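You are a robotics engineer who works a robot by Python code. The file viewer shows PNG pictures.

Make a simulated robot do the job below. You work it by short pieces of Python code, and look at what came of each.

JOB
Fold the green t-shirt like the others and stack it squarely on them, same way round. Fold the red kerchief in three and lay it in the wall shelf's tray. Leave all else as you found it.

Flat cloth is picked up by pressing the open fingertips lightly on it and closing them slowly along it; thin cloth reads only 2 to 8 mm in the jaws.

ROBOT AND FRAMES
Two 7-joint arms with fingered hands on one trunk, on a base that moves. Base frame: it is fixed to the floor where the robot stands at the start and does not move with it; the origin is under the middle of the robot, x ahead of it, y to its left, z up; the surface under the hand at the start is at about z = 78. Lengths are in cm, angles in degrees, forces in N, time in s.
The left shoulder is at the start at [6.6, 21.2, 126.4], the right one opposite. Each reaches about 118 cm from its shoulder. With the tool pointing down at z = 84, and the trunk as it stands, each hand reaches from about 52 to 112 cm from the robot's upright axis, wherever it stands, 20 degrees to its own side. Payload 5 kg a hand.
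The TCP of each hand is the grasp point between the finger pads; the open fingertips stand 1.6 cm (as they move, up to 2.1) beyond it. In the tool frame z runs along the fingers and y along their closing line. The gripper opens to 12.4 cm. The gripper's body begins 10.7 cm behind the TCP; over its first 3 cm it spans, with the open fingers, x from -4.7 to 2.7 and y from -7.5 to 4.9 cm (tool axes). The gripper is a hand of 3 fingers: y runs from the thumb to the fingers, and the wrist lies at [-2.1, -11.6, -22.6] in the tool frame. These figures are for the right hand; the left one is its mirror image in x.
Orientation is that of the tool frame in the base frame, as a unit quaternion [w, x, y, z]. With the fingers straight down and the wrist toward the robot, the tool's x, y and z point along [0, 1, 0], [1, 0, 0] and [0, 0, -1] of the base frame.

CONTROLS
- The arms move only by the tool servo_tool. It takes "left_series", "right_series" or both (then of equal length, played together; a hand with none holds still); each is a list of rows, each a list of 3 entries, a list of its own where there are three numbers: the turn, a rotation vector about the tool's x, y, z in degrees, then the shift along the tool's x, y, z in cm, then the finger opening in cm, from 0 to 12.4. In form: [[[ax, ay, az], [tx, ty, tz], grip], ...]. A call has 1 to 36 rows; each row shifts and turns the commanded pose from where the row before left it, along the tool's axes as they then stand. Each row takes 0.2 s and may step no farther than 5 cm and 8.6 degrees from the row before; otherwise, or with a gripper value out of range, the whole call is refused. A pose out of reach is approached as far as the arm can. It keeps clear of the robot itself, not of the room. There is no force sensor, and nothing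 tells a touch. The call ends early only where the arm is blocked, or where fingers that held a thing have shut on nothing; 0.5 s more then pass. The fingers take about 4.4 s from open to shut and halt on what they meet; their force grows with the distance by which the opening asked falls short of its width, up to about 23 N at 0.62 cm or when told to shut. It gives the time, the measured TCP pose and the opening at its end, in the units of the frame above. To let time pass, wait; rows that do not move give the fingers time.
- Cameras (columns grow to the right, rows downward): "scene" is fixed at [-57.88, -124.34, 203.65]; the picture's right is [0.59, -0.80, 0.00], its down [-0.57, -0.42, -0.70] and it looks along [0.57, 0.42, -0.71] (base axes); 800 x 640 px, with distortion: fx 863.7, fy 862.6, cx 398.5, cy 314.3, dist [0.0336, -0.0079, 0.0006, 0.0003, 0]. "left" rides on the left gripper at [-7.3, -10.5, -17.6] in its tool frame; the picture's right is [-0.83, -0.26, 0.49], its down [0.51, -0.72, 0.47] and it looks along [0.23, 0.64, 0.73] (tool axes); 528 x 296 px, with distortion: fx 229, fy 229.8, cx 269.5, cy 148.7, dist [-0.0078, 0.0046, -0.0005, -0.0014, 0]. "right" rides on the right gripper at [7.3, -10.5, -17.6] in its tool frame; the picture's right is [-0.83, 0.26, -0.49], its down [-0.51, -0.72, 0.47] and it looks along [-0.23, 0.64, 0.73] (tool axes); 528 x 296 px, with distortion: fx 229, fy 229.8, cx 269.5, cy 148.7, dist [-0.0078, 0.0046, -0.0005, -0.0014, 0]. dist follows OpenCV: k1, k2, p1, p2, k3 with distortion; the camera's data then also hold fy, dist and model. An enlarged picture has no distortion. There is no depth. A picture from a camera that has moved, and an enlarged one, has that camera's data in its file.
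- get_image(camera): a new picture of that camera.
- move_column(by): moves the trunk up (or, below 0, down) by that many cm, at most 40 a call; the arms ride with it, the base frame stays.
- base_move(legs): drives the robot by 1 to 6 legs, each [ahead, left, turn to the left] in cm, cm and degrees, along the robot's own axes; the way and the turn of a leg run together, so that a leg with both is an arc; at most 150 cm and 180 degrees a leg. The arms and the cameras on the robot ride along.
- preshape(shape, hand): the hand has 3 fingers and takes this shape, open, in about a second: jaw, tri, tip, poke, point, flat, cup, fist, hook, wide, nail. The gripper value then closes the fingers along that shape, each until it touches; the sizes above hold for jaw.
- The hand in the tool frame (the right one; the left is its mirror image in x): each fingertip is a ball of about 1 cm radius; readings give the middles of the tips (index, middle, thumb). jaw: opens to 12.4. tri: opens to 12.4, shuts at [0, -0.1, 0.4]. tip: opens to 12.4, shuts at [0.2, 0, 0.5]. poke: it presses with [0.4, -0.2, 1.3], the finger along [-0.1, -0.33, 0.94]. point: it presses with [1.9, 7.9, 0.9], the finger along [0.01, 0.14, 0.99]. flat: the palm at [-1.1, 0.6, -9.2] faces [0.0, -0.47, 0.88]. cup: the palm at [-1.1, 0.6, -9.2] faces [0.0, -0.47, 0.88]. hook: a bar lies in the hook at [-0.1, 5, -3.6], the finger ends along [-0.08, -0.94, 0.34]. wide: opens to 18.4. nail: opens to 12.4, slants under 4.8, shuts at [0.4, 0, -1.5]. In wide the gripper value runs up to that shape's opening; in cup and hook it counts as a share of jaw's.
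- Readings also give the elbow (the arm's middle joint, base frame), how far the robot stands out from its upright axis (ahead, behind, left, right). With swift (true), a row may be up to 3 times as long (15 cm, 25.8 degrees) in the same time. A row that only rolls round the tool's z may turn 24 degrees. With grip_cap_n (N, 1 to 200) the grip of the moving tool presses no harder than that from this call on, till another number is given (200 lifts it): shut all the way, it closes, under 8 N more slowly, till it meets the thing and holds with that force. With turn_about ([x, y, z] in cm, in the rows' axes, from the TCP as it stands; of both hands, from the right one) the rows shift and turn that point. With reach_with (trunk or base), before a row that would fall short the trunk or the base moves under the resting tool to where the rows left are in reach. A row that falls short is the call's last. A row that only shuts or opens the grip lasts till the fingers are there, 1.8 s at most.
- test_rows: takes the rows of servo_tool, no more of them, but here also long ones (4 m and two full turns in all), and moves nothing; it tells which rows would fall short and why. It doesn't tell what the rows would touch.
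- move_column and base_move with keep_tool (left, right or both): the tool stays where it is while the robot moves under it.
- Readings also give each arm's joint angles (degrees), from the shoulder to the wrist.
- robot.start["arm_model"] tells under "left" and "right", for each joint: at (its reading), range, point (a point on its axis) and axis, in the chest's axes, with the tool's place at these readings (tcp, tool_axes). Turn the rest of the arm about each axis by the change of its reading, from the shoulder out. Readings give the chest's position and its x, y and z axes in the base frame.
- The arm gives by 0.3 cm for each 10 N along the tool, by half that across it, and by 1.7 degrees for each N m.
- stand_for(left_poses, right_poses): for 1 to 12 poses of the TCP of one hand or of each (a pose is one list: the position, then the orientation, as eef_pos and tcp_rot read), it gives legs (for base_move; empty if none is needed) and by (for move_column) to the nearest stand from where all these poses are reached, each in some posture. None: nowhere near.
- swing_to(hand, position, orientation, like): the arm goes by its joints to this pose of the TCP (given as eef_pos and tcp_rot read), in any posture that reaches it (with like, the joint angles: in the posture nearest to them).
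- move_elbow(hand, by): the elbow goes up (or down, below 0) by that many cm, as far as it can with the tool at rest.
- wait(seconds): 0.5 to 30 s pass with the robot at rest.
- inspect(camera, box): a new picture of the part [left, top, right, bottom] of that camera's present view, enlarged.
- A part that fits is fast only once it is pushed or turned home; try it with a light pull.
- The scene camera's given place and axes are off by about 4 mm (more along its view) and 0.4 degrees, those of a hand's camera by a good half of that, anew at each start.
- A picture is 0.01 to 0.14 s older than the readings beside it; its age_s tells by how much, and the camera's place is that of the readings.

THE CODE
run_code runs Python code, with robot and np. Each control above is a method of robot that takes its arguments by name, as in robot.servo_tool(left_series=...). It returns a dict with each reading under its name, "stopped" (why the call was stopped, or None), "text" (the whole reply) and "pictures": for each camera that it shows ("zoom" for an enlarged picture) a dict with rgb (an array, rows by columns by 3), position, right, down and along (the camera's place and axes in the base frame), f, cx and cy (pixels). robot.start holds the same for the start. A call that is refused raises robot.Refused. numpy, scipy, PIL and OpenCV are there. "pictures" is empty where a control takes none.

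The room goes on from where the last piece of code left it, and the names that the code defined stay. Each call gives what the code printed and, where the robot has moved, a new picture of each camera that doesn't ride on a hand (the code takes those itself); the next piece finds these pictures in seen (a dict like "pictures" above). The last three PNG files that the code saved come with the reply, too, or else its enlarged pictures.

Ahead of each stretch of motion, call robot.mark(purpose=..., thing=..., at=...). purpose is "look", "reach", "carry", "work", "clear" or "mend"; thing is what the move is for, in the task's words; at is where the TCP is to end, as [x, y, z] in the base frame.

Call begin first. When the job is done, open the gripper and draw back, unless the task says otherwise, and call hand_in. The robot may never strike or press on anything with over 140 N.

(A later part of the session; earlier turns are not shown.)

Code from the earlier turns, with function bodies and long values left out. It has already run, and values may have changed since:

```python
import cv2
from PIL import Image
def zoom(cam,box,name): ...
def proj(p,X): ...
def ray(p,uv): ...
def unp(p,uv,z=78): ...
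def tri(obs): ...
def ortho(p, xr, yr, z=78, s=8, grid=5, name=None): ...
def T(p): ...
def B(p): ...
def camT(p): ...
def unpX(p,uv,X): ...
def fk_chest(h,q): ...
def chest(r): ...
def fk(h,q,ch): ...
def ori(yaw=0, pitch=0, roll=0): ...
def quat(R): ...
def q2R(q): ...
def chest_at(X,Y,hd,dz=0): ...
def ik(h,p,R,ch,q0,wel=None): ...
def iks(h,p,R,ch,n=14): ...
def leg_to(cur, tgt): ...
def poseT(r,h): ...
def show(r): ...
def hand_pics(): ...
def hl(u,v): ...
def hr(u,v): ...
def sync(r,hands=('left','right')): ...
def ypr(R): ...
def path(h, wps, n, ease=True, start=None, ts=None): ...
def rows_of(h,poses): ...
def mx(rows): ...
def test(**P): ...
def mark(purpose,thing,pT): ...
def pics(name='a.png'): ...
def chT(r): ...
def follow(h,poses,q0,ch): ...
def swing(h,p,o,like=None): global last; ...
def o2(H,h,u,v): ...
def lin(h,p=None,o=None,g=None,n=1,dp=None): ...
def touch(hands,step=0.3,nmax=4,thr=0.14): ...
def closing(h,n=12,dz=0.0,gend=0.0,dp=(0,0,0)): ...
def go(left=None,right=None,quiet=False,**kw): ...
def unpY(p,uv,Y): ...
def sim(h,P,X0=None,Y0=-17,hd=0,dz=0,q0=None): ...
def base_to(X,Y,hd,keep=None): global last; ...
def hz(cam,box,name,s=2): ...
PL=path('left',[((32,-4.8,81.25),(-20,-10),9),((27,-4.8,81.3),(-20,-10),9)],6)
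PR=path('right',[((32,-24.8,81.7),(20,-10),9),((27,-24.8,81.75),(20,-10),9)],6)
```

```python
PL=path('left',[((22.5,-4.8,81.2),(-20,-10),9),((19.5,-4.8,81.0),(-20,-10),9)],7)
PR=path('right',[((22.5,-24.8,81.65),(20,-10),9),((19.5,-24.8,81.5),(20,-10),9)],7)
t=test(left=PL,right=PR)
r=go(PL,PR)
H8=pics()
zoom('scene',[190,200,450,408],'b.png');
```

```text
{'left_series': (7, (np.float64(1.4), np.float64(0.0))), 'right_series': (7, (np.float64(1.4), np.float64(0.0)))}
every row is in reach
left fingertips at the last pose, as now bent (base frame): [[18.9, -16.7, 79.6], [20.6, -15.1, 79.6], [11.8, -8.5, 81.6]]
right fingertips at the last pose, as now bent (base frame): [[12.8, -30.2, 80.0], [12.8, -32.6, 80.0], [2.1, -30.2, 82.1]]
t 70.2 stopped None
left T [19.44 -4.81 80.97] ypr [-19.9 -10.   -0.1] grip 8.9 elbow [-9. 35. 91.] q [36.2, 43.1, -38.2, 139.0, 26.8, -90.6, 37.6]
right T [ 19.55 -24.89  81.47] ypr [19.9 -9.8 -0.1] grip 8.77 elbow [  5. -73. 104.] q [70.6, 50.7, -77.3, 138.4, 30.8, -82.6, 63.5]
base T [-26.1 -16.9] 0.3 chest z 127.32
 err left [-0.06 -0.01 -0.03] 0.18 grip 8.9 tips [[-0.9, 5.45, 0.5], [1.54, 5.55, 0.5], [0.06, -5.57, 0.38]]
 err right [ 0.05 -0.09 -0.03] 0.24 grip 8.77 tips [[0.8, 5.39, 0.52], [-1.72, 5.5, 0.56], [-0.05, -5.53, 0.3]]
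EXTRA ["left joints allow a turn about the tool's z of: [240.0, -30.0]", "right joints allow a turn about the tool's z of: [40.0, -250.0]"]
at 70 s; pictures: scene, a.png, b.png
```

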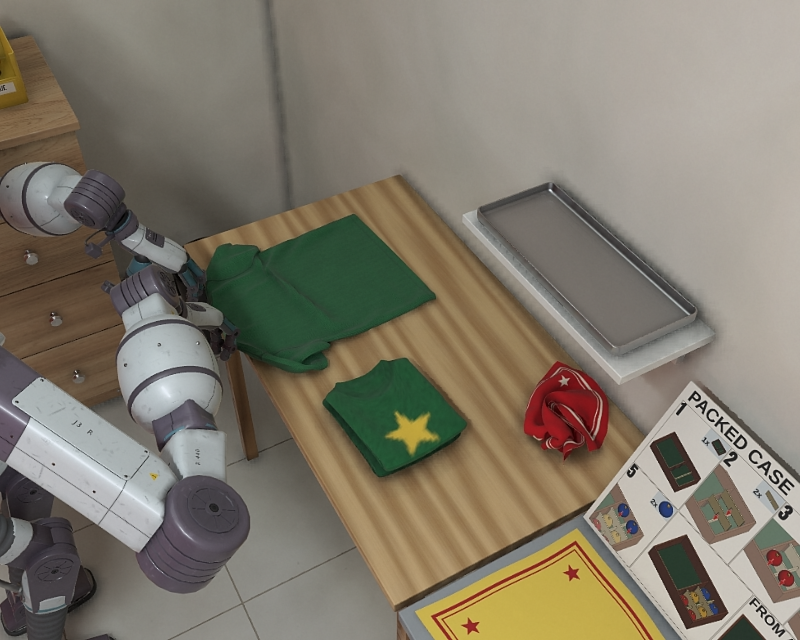

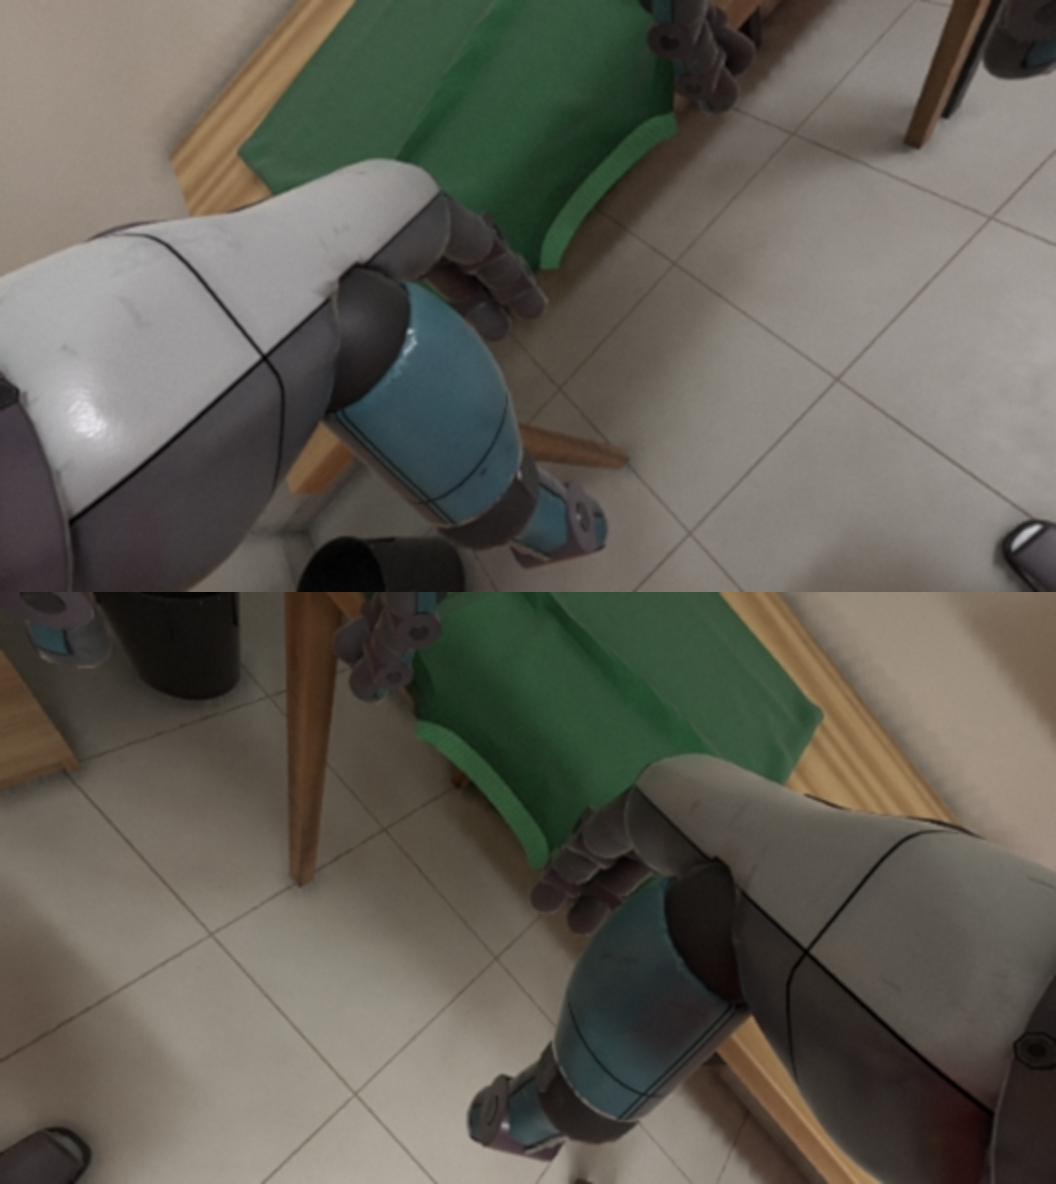

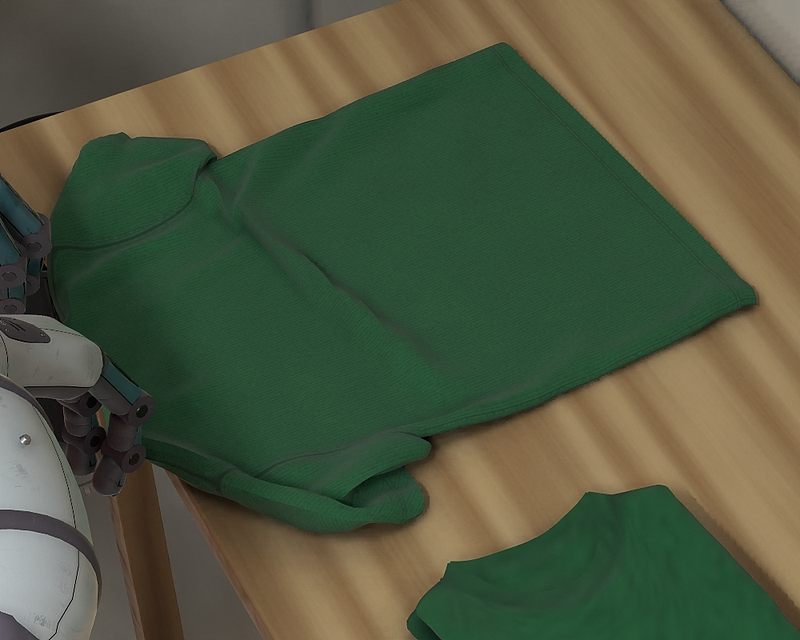

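```python
zq=camT(zoom('scene',[190,200,450,408],'b.png'))
print('collar L',tri([o2(H8,'left',542,268),o2(H8,'right',416,722)]))
print('collar R',tri([o2(H8,'left',672,113),o2(H8,'right',545,868)]))
im=ortho(zq,(22,76),(-42,16),z=78.8,s=17)
Image.fromarray((255*(im/255.)**0.7).astype(np.uint8)).save('a.png')
zoom('scene',[255,320,345,392],'b.png')
zoom('scene',[195,230,285,302],'c.png');
```

```text
collar L (array([26.33, -9.37, 77.89]), array([0.23, 0.23]))
collar R (array([ 26.06, -20.93,  78.51]), array([0.09, 0.09]))
at 70 s; pictures: a.png, b.png, c.png
```

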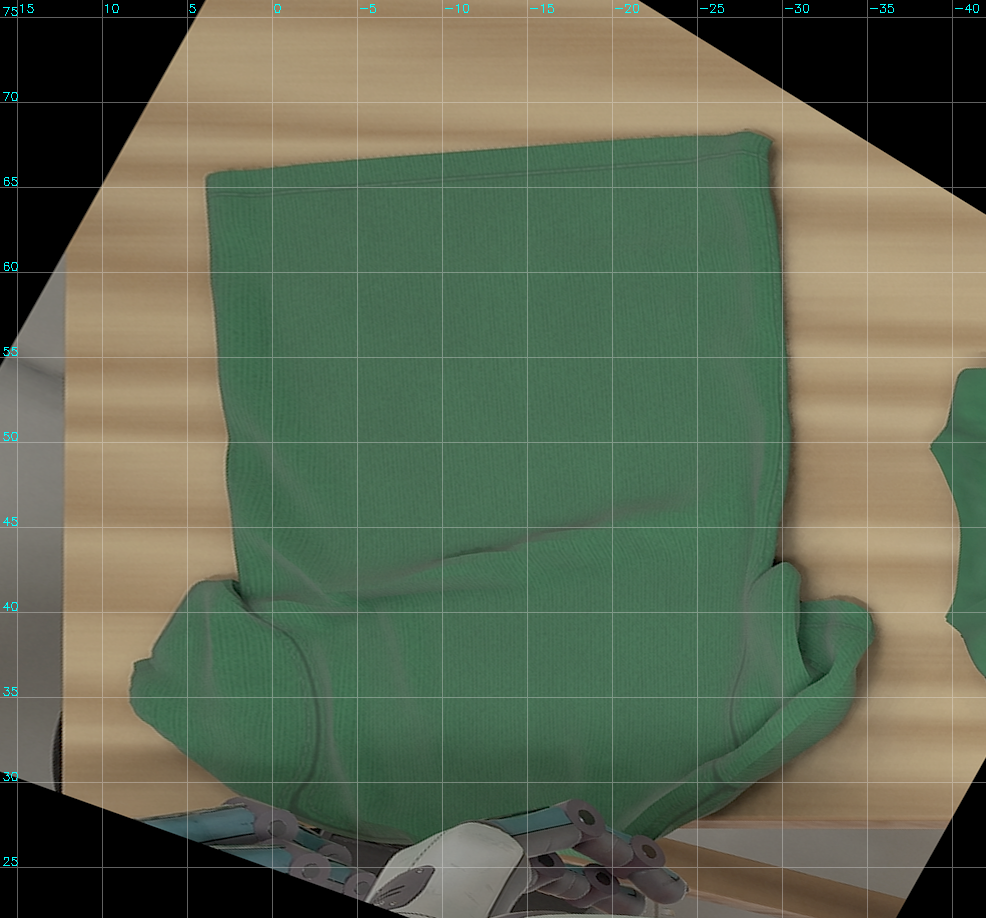

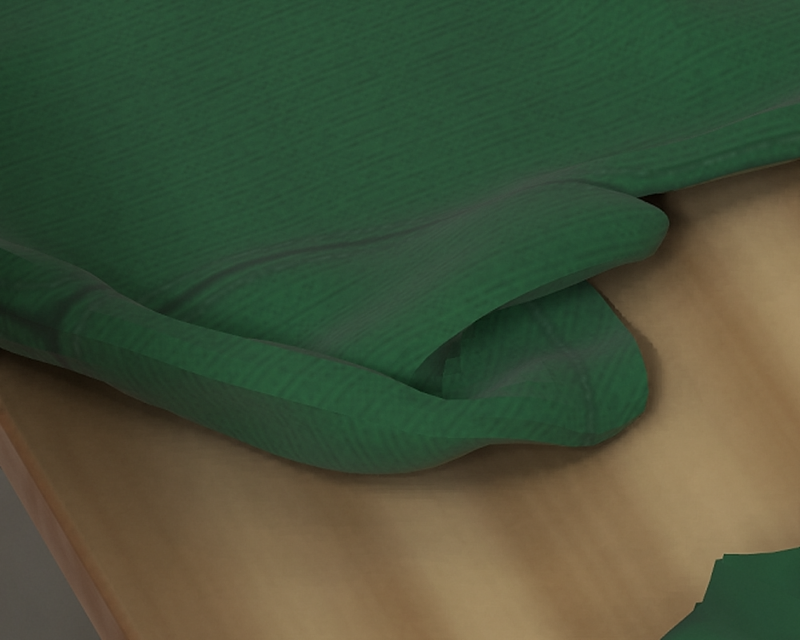

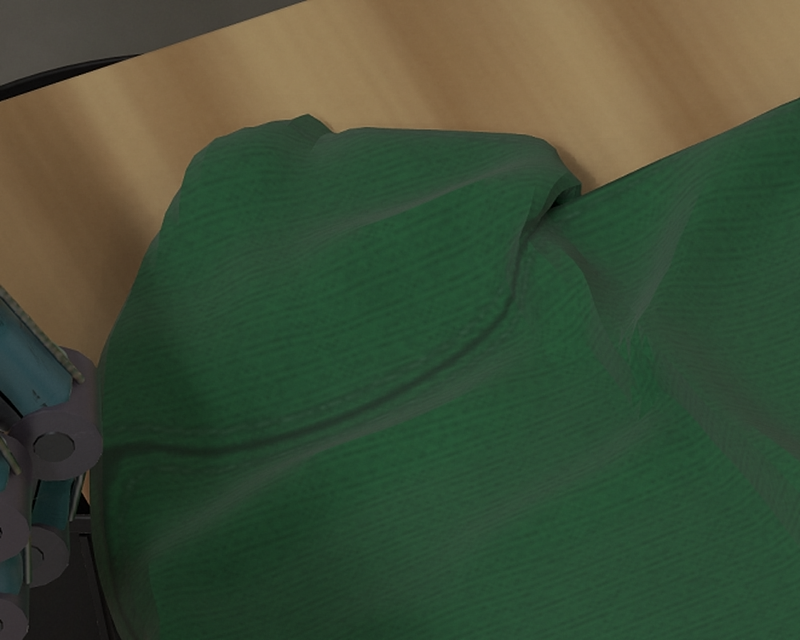

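```python
PL=path('left',[((22,-4,86),(-20,-10),8),((42,-1.5,88),(-25,-10),5.5),((59,-1,84.5),(-30,-10),4.5),((61.5,-1.2,80.1),(-30,-10),4.5)],20)
PR=path('right',[((22,-25,86.5),(20,-10),8),((43,-25.5,88.5),(15,-10),5.5),((60.5,-25,85),(10,-10),4.5),((63.2,-24.8,80.7),(10,-10),4.5)],20)
t=test(left=PL,right=PR); sim('left',PL); sim('right',PR)
mark('reach','green t-shirt hem',(63.2,-24.8,80.6))
if 'every row is in reach' in t['text']:
    r=go(PL,PR)
    H9=pics()
    zoom('scene',[300,180,480,324],'b.png');
```

```text
{'left_series': (20, (np.float64(3.52), np.float64(1.15))), 'right_series': (20, (np.float64(3.63), np.float64(1.15)))}
every row is in reach
left fingertips at the last pose, as now bent (base frame): [[57.9, -31.2, 78.7], [59.9, -29.8, 78.7], [52.3, -21.9, 80.7]]
right fingertips at the last pose, as now bent (base frame): [[52.6, -49.2, 79.2], [52.1, -51.5, 79.2], [42.1, -47.3, 81.3]]
left maxerr 0.0 margin 4 qend [ 72.  23. -39.  72.  45. -74.  -4.] elbow end [16. 21. 98.] min z 92.0
right maxerr 0.0 margin 5 qend [ 88.  25. -70.  71.  49. -66.  35.] elbow end [ 21. -55. 107.] min z 105.0
t 74.8 stopped None
left T [61.53 -1.23 80.12] ypr [-30.2 -10.3  -0.1] grip 4.62 elbow [16. 21. 98.] q [72.2, 23.0, -38.0, 72.0, 44.8, -74.9, -4.9]
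right T [ 63.21 -24.85  80.66] ypr [ 10.  -10.2   0.1] grip 4.61 elbow [ 21. -55. 107.] q [87.6, 24.7, -69.2, 70.6, 49.2, -66.8, 34.7]
base T [-26.1 -16.9] 0.3 chest z 127.32
 err left [ 0.03 -0.03  0.02] 0.32 grip 4.62 tips [[-0.8, 3.19, 0.51], [1.42, 3.16, 0.45], [0.0, -3.42, 0.4]]
 err right [ 0.01 -0.05 -0.04] 0.26 grip 4.61 tips [[0.83, 3.23, 0.52], [-1.61, 3.17, 0.51], [-0.05, -3.26, 0.28]]
EXTRA ["left joints allow a turn about the tool's z of: [70.0, -120.0]", "right joints allow a turn about the tool's z of: [100.0, -80.0]"]
at 75 s; pictures: scene, a.png, b.png
```

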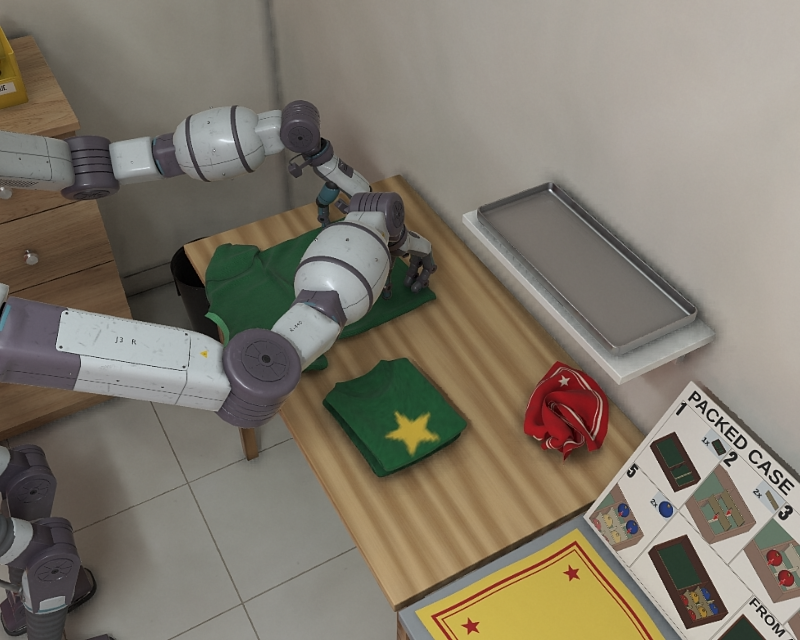

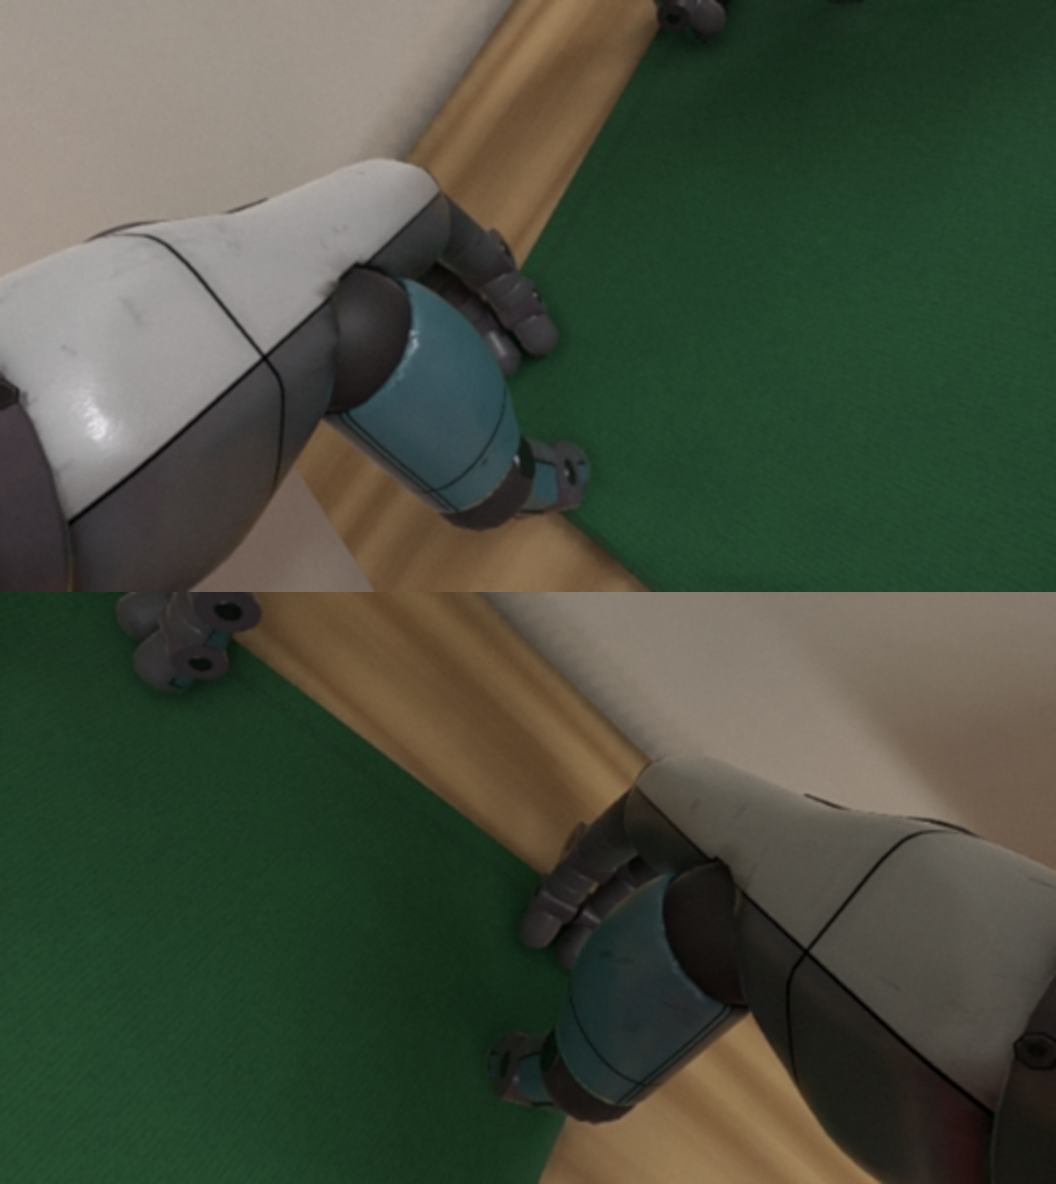

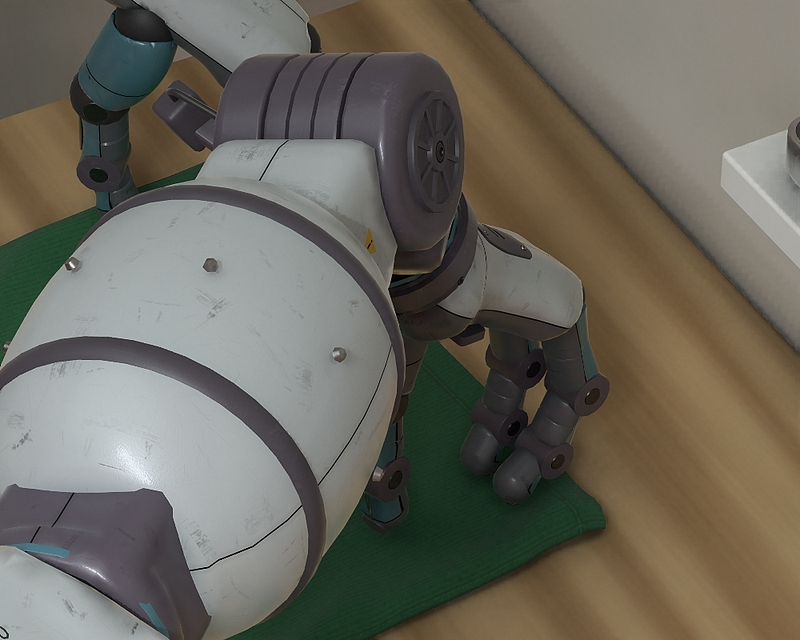

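```python
mark('work','green t-shirt hem',(66,-26,80.4))
PL=lin('left',dp=(0,0,-0.27),n=1); PR=lin('right',dp=(0,0,-0.27),n=1)
PL+=path('left',[(PL[-1]['p']+[4.8,-1.3,0],(-30,-10),4.5)],8,start=PL[-1])
PR+=path('right',[(PR[-1]['p']+[2.8,-1.3,0],(10,-10),4.5)],8,start=PR[-1])
r=go(PL,PR)
H9=pics()
zq=camT(zoom('scene',[190,190,460,406],'b.png'))
```

```text
t 77.0 stopped None
left T [66.3  -2.43 79.91] ypr [-30.2 -10.1  -0. ] grip 4.62 elbow [ 19.  17. 101.] q [77.4, 18.0, -38.5, 59.8, 44.7, -71.7, -9.4]
right T [ 65.97 -26.11  80.49] ypr [  9.9 -10.2   0.2] grip 4.54 elbow [ 22. -54. 107.] q [88.5, 22.8, -68.3, 64.2, 50.6, -64.7, 30.2]
base T [-26.1 -16.9] 0.3 chest z 127.31
 err left [0.   0.07 0.08] 0.21 grip 4.62 tips [[-0.8, 3.19, 0.51], [1.42, 3.16, 0.45], [0.0, -3.42, 0.4]]
 err right [-0.03 -0.01  0.06] 0.26 grip 4.54 tips [[0.76, 3.32, 0.49], [-1.61, 3.17, 0.51], [-0.05, -3.26, 0.28]]
EXTRA ["left joints allow a turn about the tool's z of: [50.0, -110.0]", "right joints allow a turn about the tool's z of: [90.0, -70.0]"]
at 77 s; pictures: scene, a.png, b.png
```

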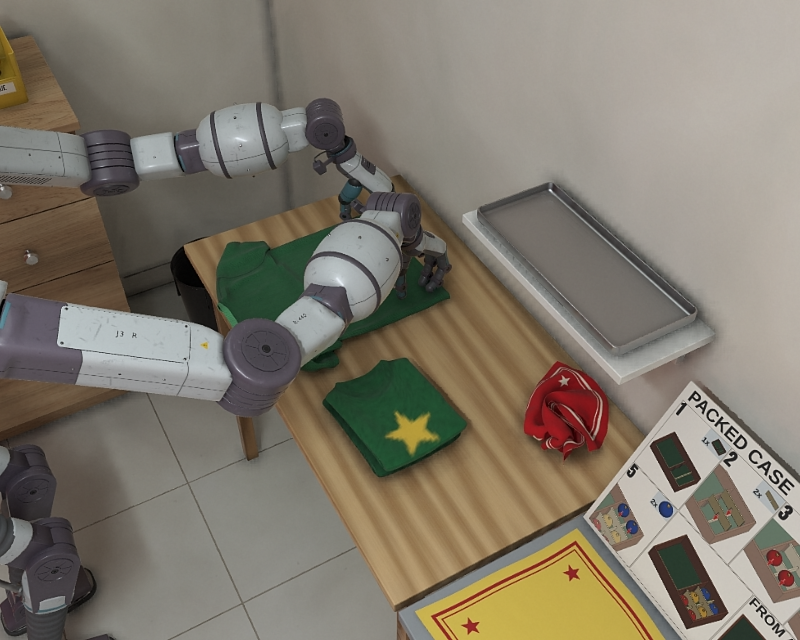

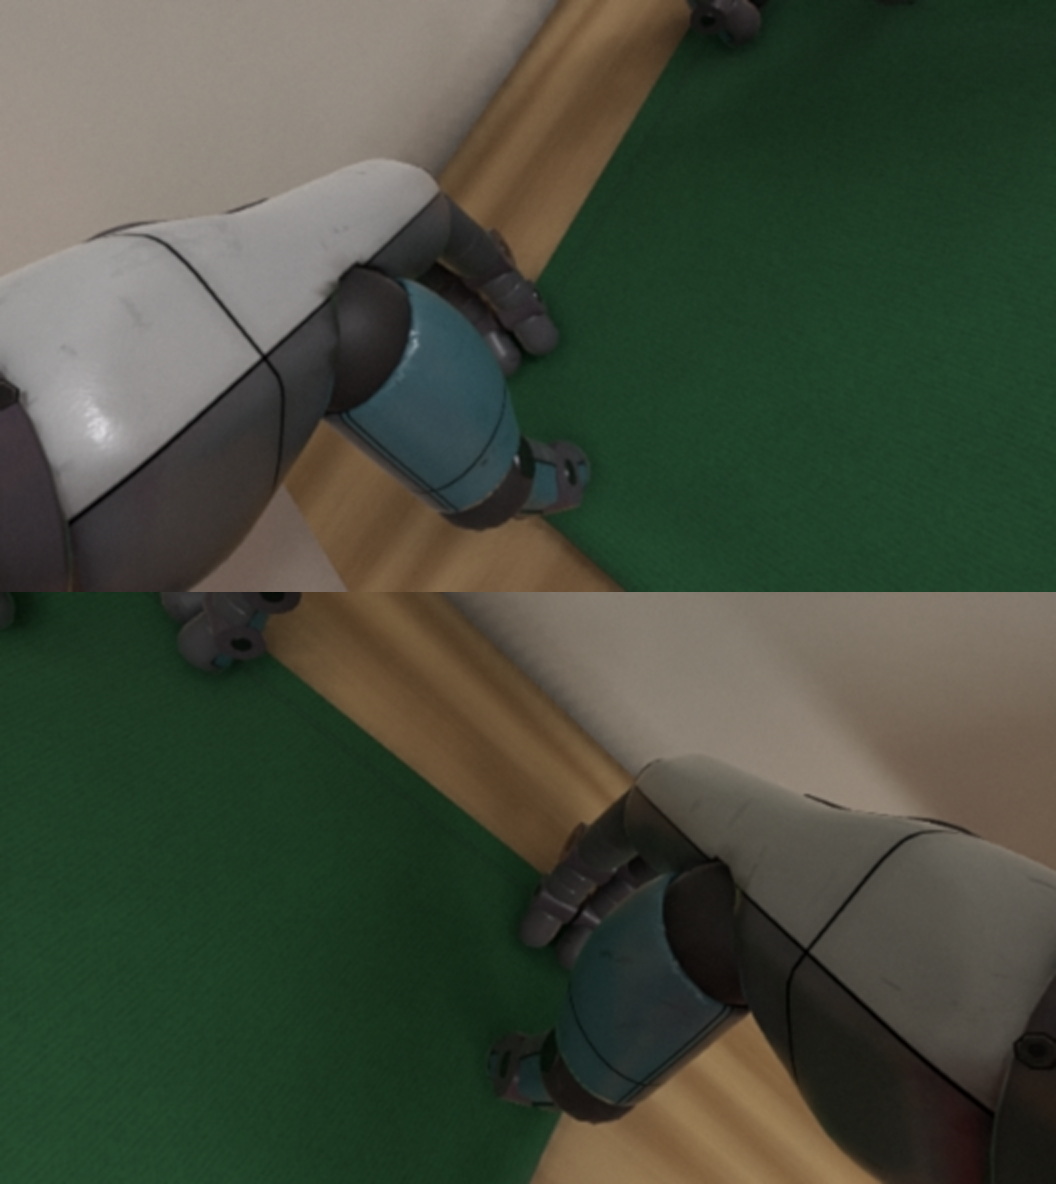

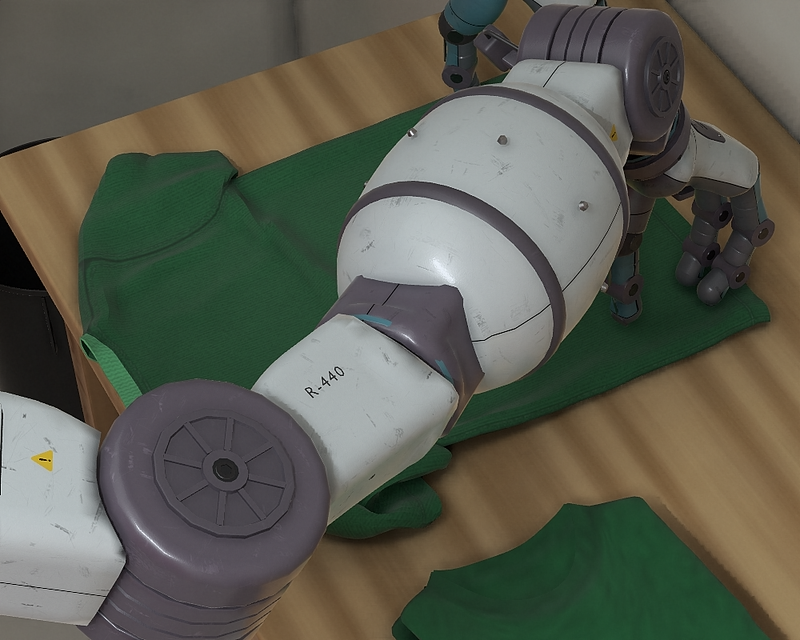

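```python
def gam(im,g=0.7): return (255*(im/255.)**g).astype(np.uint8)
im=ortho(zq,(22,78),(-42,16),z=78.8,s=17)
Image.fromarray(gam(im)).save('a.png')
a=ortho(H9['left'],(50,82),(-42,16),z=78.3,s=14); b=ortho(H9['right'],(50,82),(-42,16),z=79.2,s=14)
Image.fromarray(gam(np.vstack([a,b]))).save('b.png')
```

```text
at 77 s; pictures: a.png, b.png
```

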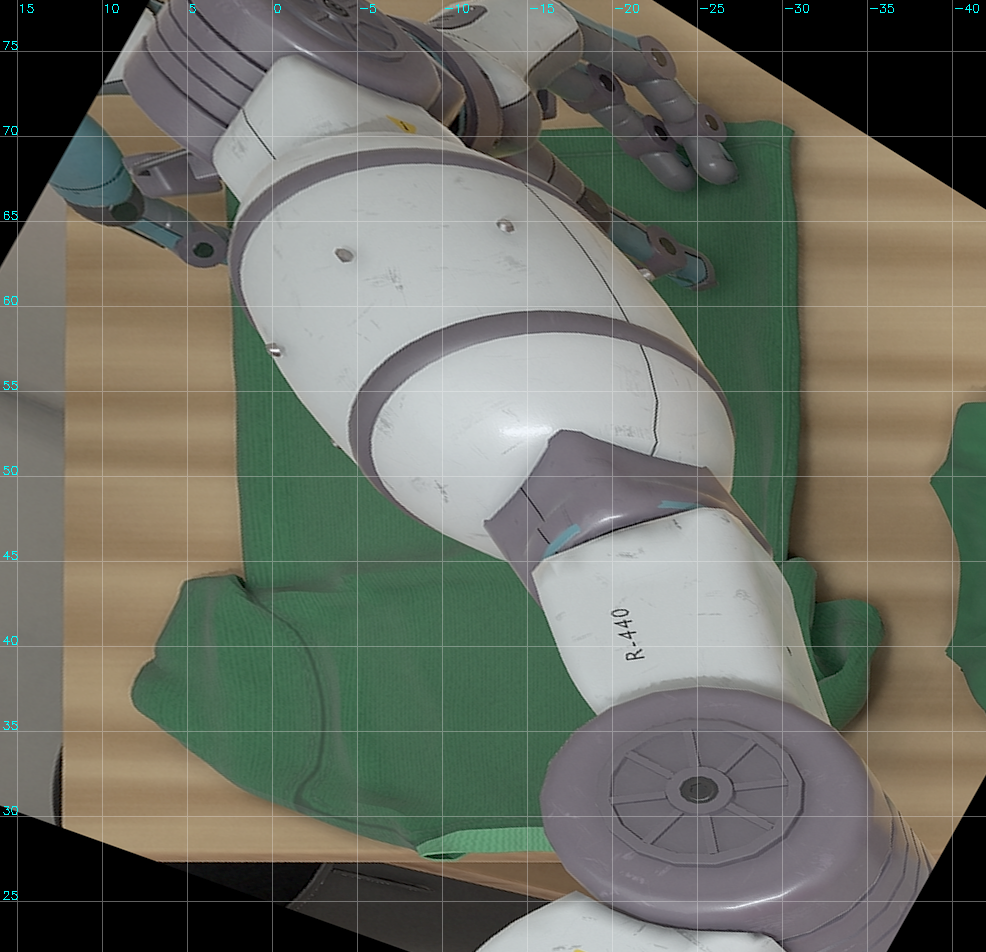

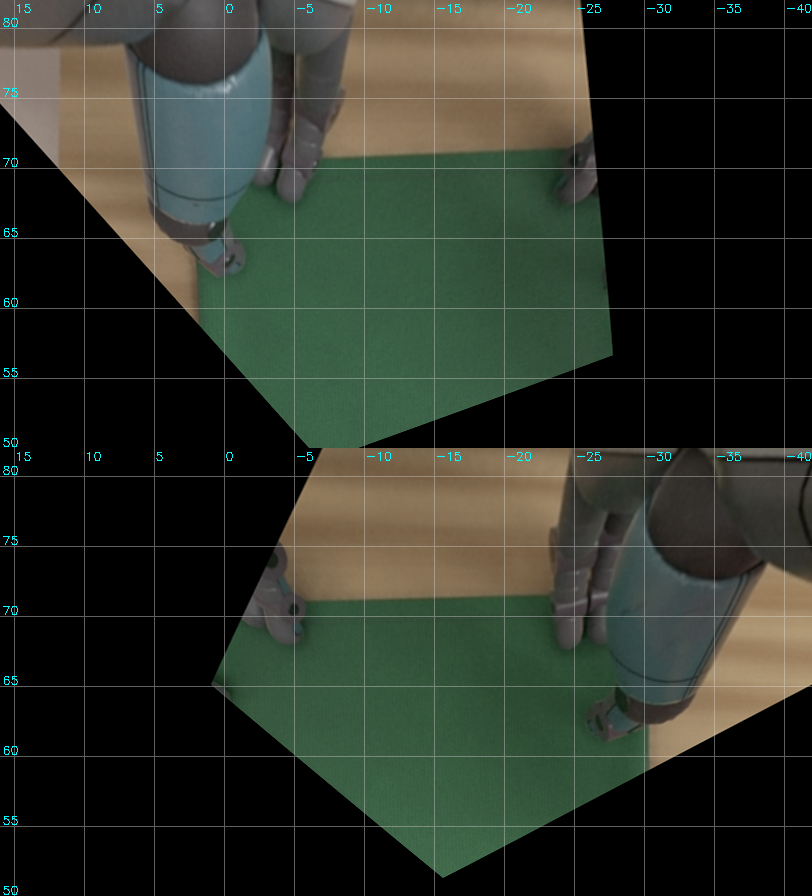

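```python
def plan_side(X0,Y0=-17,hd=0):
    print('stand',X0,Y0,hd)
    PL=path('left',[((66,-1,85),(-55,-4),4),((67.6,-0.8,79.3),(-80,0),3.6),((67.6,-5.6,83),(-80,-12),0),((67.6,-9,81),(-80,-30),0),((67.6,-14,81),(-80,-30),3),((67.6,-20,86),(-80,0),3.6),((68.5,-28,79.3),(-75,0),3.6),((68.5,-23,83),(-75,12),0),((68.5,-20,81),(-75,30),0)],60,ease=False)
    PR=path('right',[((60,-22,87),(20,0),4),((36,3.5,86),(70,0),4.5),((36,3.5,80),(70,0),4.5),((36,-5.6,87),(70,12),0),((36,-12,82),(70,30),0),((36,-22,87),(80,15),4.5),((37,-31,80),(90,0),4.5),((37,-23,87),(90,-12),0),((37,-16,82),(90,-30),0)],80,ease=False)
    sim('left',PL,X0,Y0,hd); sim('right',PR,X0,Y0,hd)
for X0 in [-26,-21,-17]: plan_side(X0)
```

```text
stand -26 -17 0
left maxerr 1.2 margin 1 qend [ 80.   4. -22.  33.  87. -67. -85.] elbow end [ 22.   6. 102.] min z 101.0
right maxerr 0.0 margin 32 qend [ 99.  26. -92.  98.  76. -76. -17.] elbow end [ 23. -56. 114.] min z 102.0
stand -21 -17 0
left maxerr 0.0 margin 24 qend [ 70.   9. -24.  53.  86. -66. -75.] elbow end [22. 10. 95.] min z 95.0
right maxerr 0.0 margin 25 qend [ 104.   27. -101.  106.   78.  -71.   -9.] elbow end [ 29. -57. 118.] min z 101.0
stand -17 -17 0
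left maxerr 0.0 margin 25 qend [ 65.  12. -26.  64.  85. -64. -69.] elbow end [22. 13. 92.] min z 92.0
right maxerr 0.0 margin 20 qend [ 109.   27. -108.  111.   78.  -66.   -3.] elbow end [ 34. -57. 121.] min z 101.0
at 77 s; pictures: none, as the robot has not moved
```

```python
mark('reach','green t-shirt left side',(36,3.5,83))
PL=path('left',[((66,-2.3,83),(-34,-9),4.3),((61.6,-0.8,84.5),(-75,0),3.6)],18)
PR=path('right',[((65,-25.5,84.5),(12,-9),4.5),((46,-12,88),(40,-3),4.5),((30,2.5,86),(68,0),4.5)],18)
t=test(left=PL,right=PR)
if 'every row is in reach' in t['text']:
    r=go(PL,PR)
    r=base_to(-20,-17,0)
    H10=pics()
    zq=camT(zoom('scene',[190,190,460,406],'b.png'))
```

```text
{'left_series': (18, (np.float64(1.11), np.float64(3.54))), 'right_series': (18, (np.float64(4.21), np.float64(4.98)))}
every row is in reach
left fingertips at the last pose, as now bent (base frame): [[54.5, -29.1, 84.0], [56.8, -29.5, 84.0], [56.4, -22.7, 84.1]]
right fingertips at the last pose, as now bent (base frame): [[30.2, -7.2, 85.4], [31.8, -9.0, 85.4], [25.9, -12.4, 85.6]]
t 81.1 stopped None
left T [61.56 -0.79 84.53] ypr [-75.    0.   -0.2] grip 3.63 elbow [ 18.  21. 102.] q [77.2, 23.1, -34.8, 61.7, 72.9, -80.9, -58.1]
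right T [29.99  2.47 85.89] ypr [68.   0.1 -0.3] grip 4.61 elbow [ 20. -52. 103.] q [83.7, 21.6, -79.0, 111.1, 51.1, -63.3, 18.4]
base T [-26.1 -16.9] 0.3 chest z 127.39
 err left [-0.04  0.01  0.03] 0.23 grip 3.63 tips [[-0.86, 2.75, 0.6], [1.57, 2.73, 0.41], [0.01, -2.81, 0.33]]
 err right [-0.01 -0.03 -0.11] 0.34 grip 4.61 tips [[0.87, 3.15, 0.56], [-1.61, 3.17, 0.51], [-0.05, -3.26, 0.28]]
EXTRA ["left joints allow a turn about the tool's z of: [50.0, -60.0]", "right joints allow a turn about the tool's z of: [80.0, -110.0]"]
t 82.6 stopped None
left T [67.73 -1.5  84.62] ypr [-75.3   0.2   0. ] grip 3.71 elbow [ 24.  21. 102.] q [77.2, 23.1, -34.8, 61.8, 72.8, -80.8, -58.2]
right T [36.12  1.88 85.99] ypr [67.6 -0.   0. ] grip 4.61 elbow [ 26. -53. 104.] q [83.7, 21.7, -78.9, 111.0, 51.6, -63.2, 18.2]
base T [-19.6 -17.1] -0.5 chest z 127.39
at 83 s; pictures: scene, a.png, b.png
```

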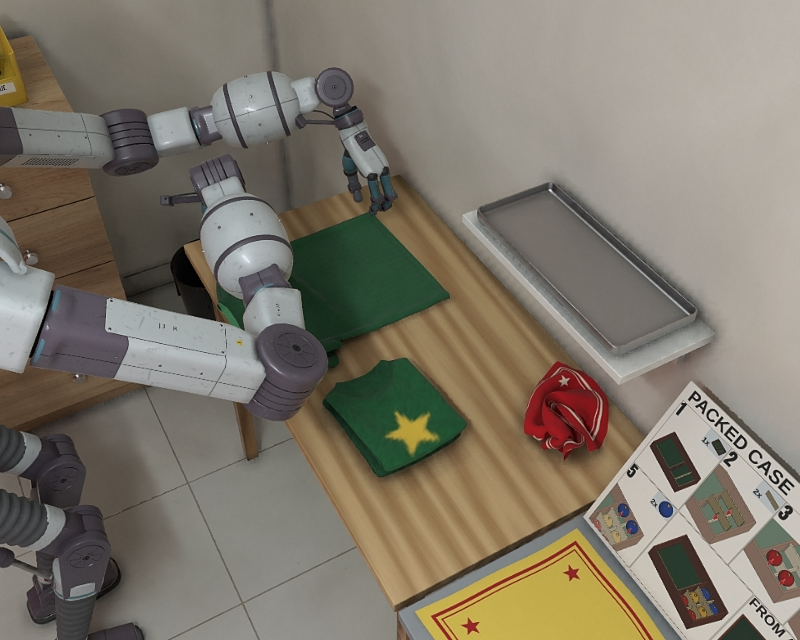

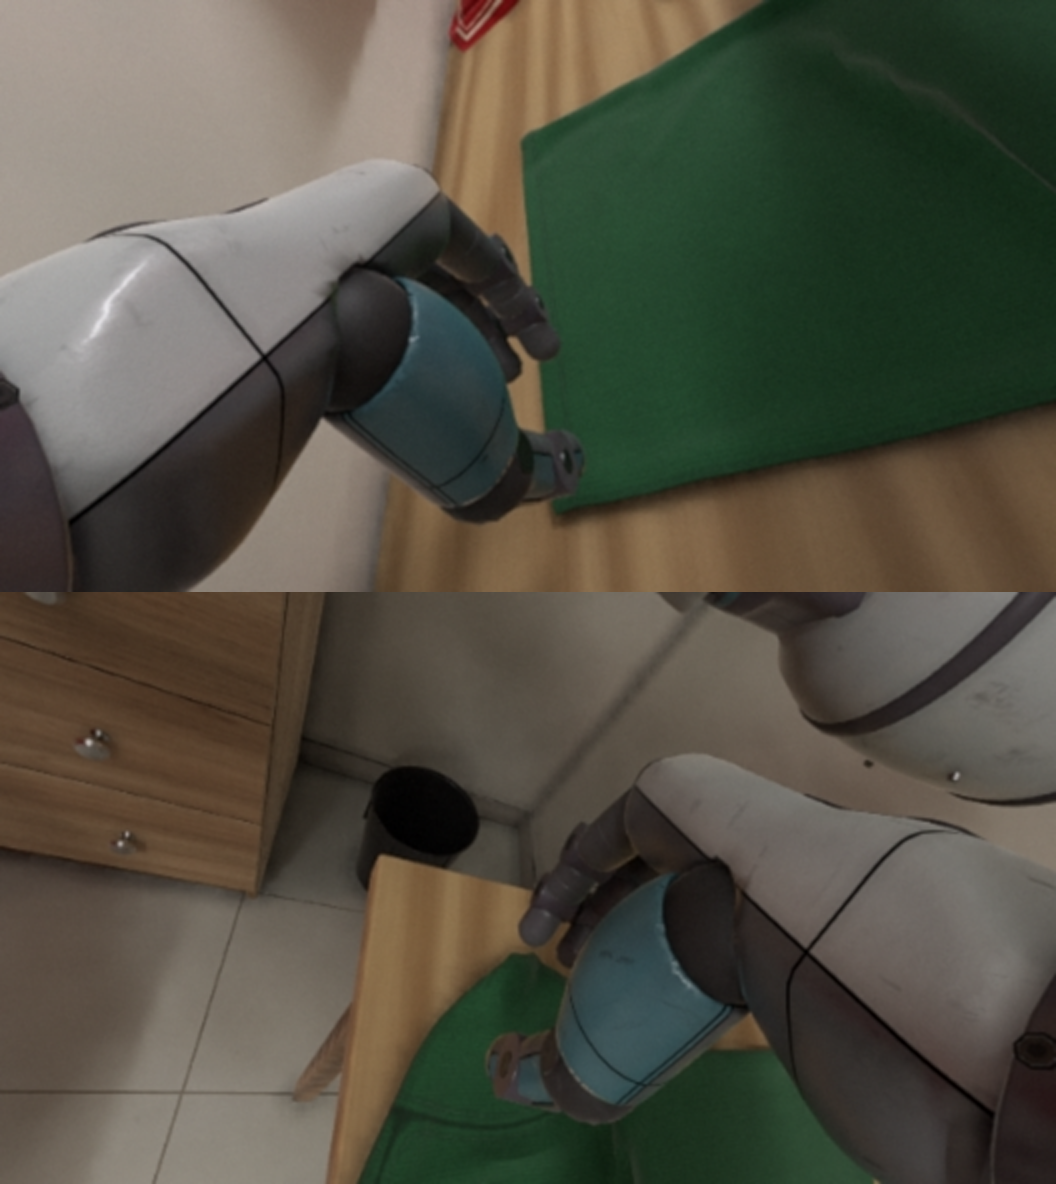

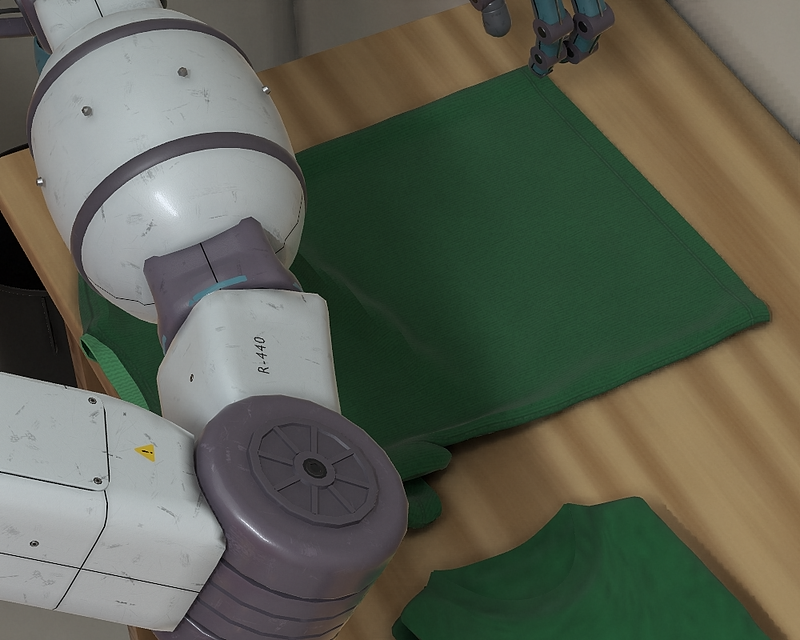

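```python
ZL,ZR=78.3,79.2
def maps(H,xr=(22,80),yr=(-42,16),s=13,name='a.png',zl=None,zr=None):
    a=ortho(H['left'],xr,yr,z=zl or ZL,s=s); b=ortho(H['right'],xr,yr,z=zr or ZR,s=s)
    Image.fromarray(gam(np.hstack([a,b]))).save(name)
maps(H10,zr=79.6)
print(unp(*o2(H10,'left',553,514),ZL),unp(*o2(H10,'left',522,138),ZL),unp(*o2(H10,'right',520,953),80))
```

```text
[70.33242042  2.54899163 78.3       ] [ 71.44998684 -30.2720639   78.3       ] [38.25409872  6.33189336 80.        ]
at 83 s; pictures: a.png
```

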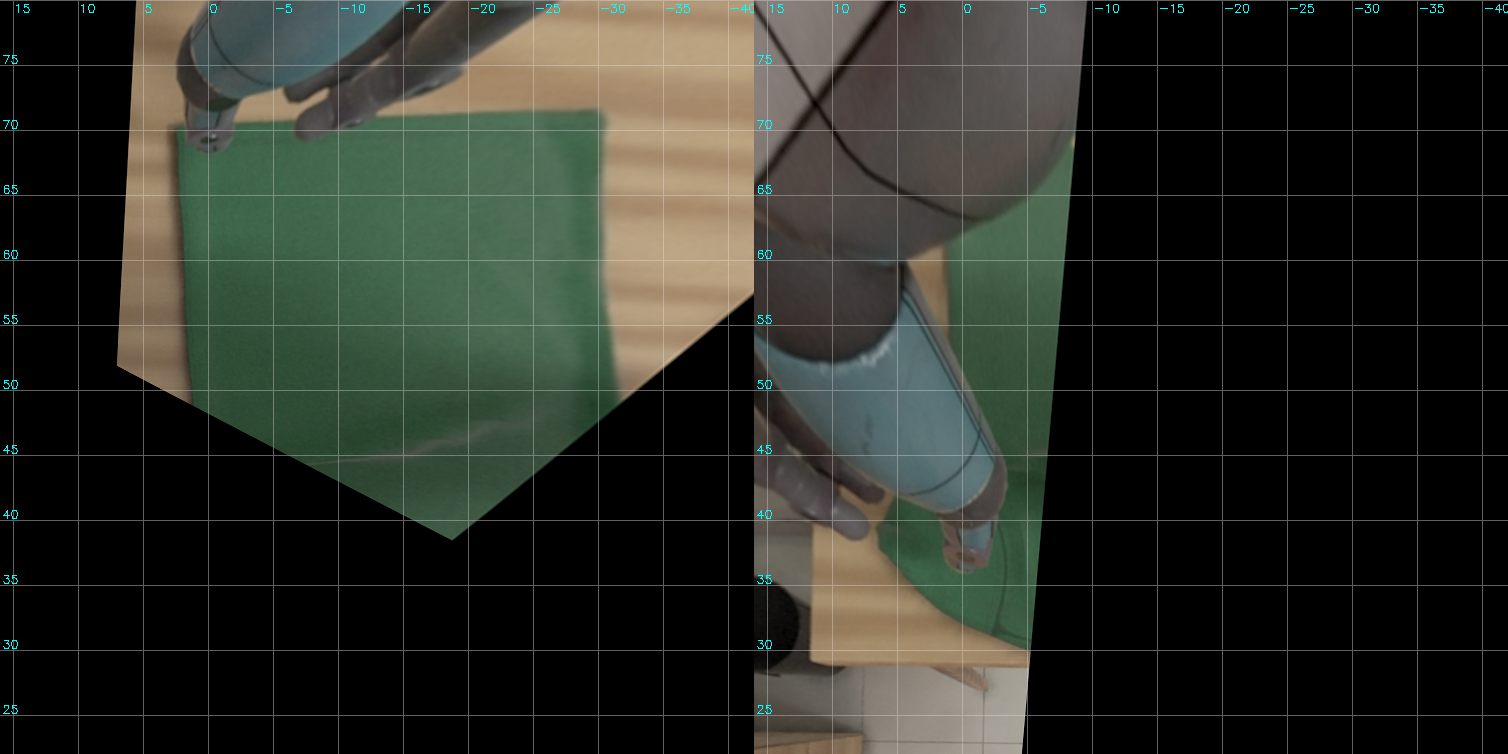

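```python
r=go(path('left',[((67.7,-0.55,81.5),(-80,0),3.7),((67.7,-0.55,79.45),(-80,0),3.7)],7),
     path('right',[((36.6,2.3,82.5),(65,0),4.6),((36.6,2.3,80.2),(65,0),4.6)],7))
touch(['left','right'],step=0.2,nmax=4,thr=0.11)
H11=pics()
```

```text
t 84.5 stopped None
left T [67.75 -0.56 79.39] ypr [-80.1   0.2  -0.3] grip 3.74 elbow [ 24.  19. 101.] q [76.7, 21.5, -35.1, 54.8, 74.0, -80.4, -67.9]
right T [36.66  2.35 80.12] ypr [65.  -0.1  0.2] grip 4.61 elbow [ 24. -52. 100.] q [79.5, 20.8, -80.4, 107.2, 46.1, -60.2, 19.1]
base T [-19.6 -17.1] -0.5 chest z 127.39
 err left [ 0.05 -0.01 -0.06] 0.37 grip 3.74 tips [[-0.78, 2.78, 0.52], [1.49, 2.84, 0.35], [-0.03, -2.93, 0.27]]
 err right [ 0.06  0.05 -0.08] 0.23 grip 4.61 tips [[0.87, 3.15, 0.56], [-1.61, 3.17, 0.51], [-0.05, -3.26, 0.28]]
EXTRA ["left joints allow a turn about the tool's z of: [40.0, -70.0]", "right joints allow a turn about the tool's z of: [70.0, -110.0]"]
 err left [ 0.03 -0.02  0.  ] 0.26 grip 3.74 tips [[-0.78, 2.78, 0.52], [1.49, 2.84, 0.35], [-0.03, -2.93, 0.27]]
 err right [ 0.04  0.03 -0.03] 0.26 grip 4.64 tips [[0.87, 3.15, 0.56], [-1.61, 3.17, 0.51], [-0.05, -3.26, 0.28]]
EXTRA ["left joints allow a turn about the tool's z of: [40.0, -70.0]", "right joints allow a turn about the tool's z of: [70.0, -110.0]"]
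{'left': np.float64(79.25), 'right': np.float64(80.0)}
 err left [ 0.03 -0.04  0.15] 0.33 grip 3.78 tips [[-0.85, 2.76, 0.48], [1.49, 2.84, 0.35], [-0.03, -2.93, 0.27]]
 err right [0.04 0.06 0.11] 0.12 grip 4.64 tips [[0.87, 3.15, 0.56], [-1.62, 3.18, 0.41], [-0.05, -3.26, 0.28]]
EXTRA ["left joints allow a turn about the tool's z of: [40.0, -70.0]", "right joints allow a turn about the tool's z of: [70.0, -110.0]"]
{'left': np.float64(79.05), 'right': np.float64(79.8)}
 err right [0.06 0.07 0.25] 0.26 grip 4.67 tips [[0.87, 3.15, 0.56], [-1.62, 3.18, 0.41], [-0.05, -3.38, 0.33]]
EXTRA ["right joints allow a turn about the tool's z of: [70.0, -110.0]"]
{'left': np.float64(79.05), 'right': np.float64(79.6)}
at 86 s; pictures: scene, a.png
```

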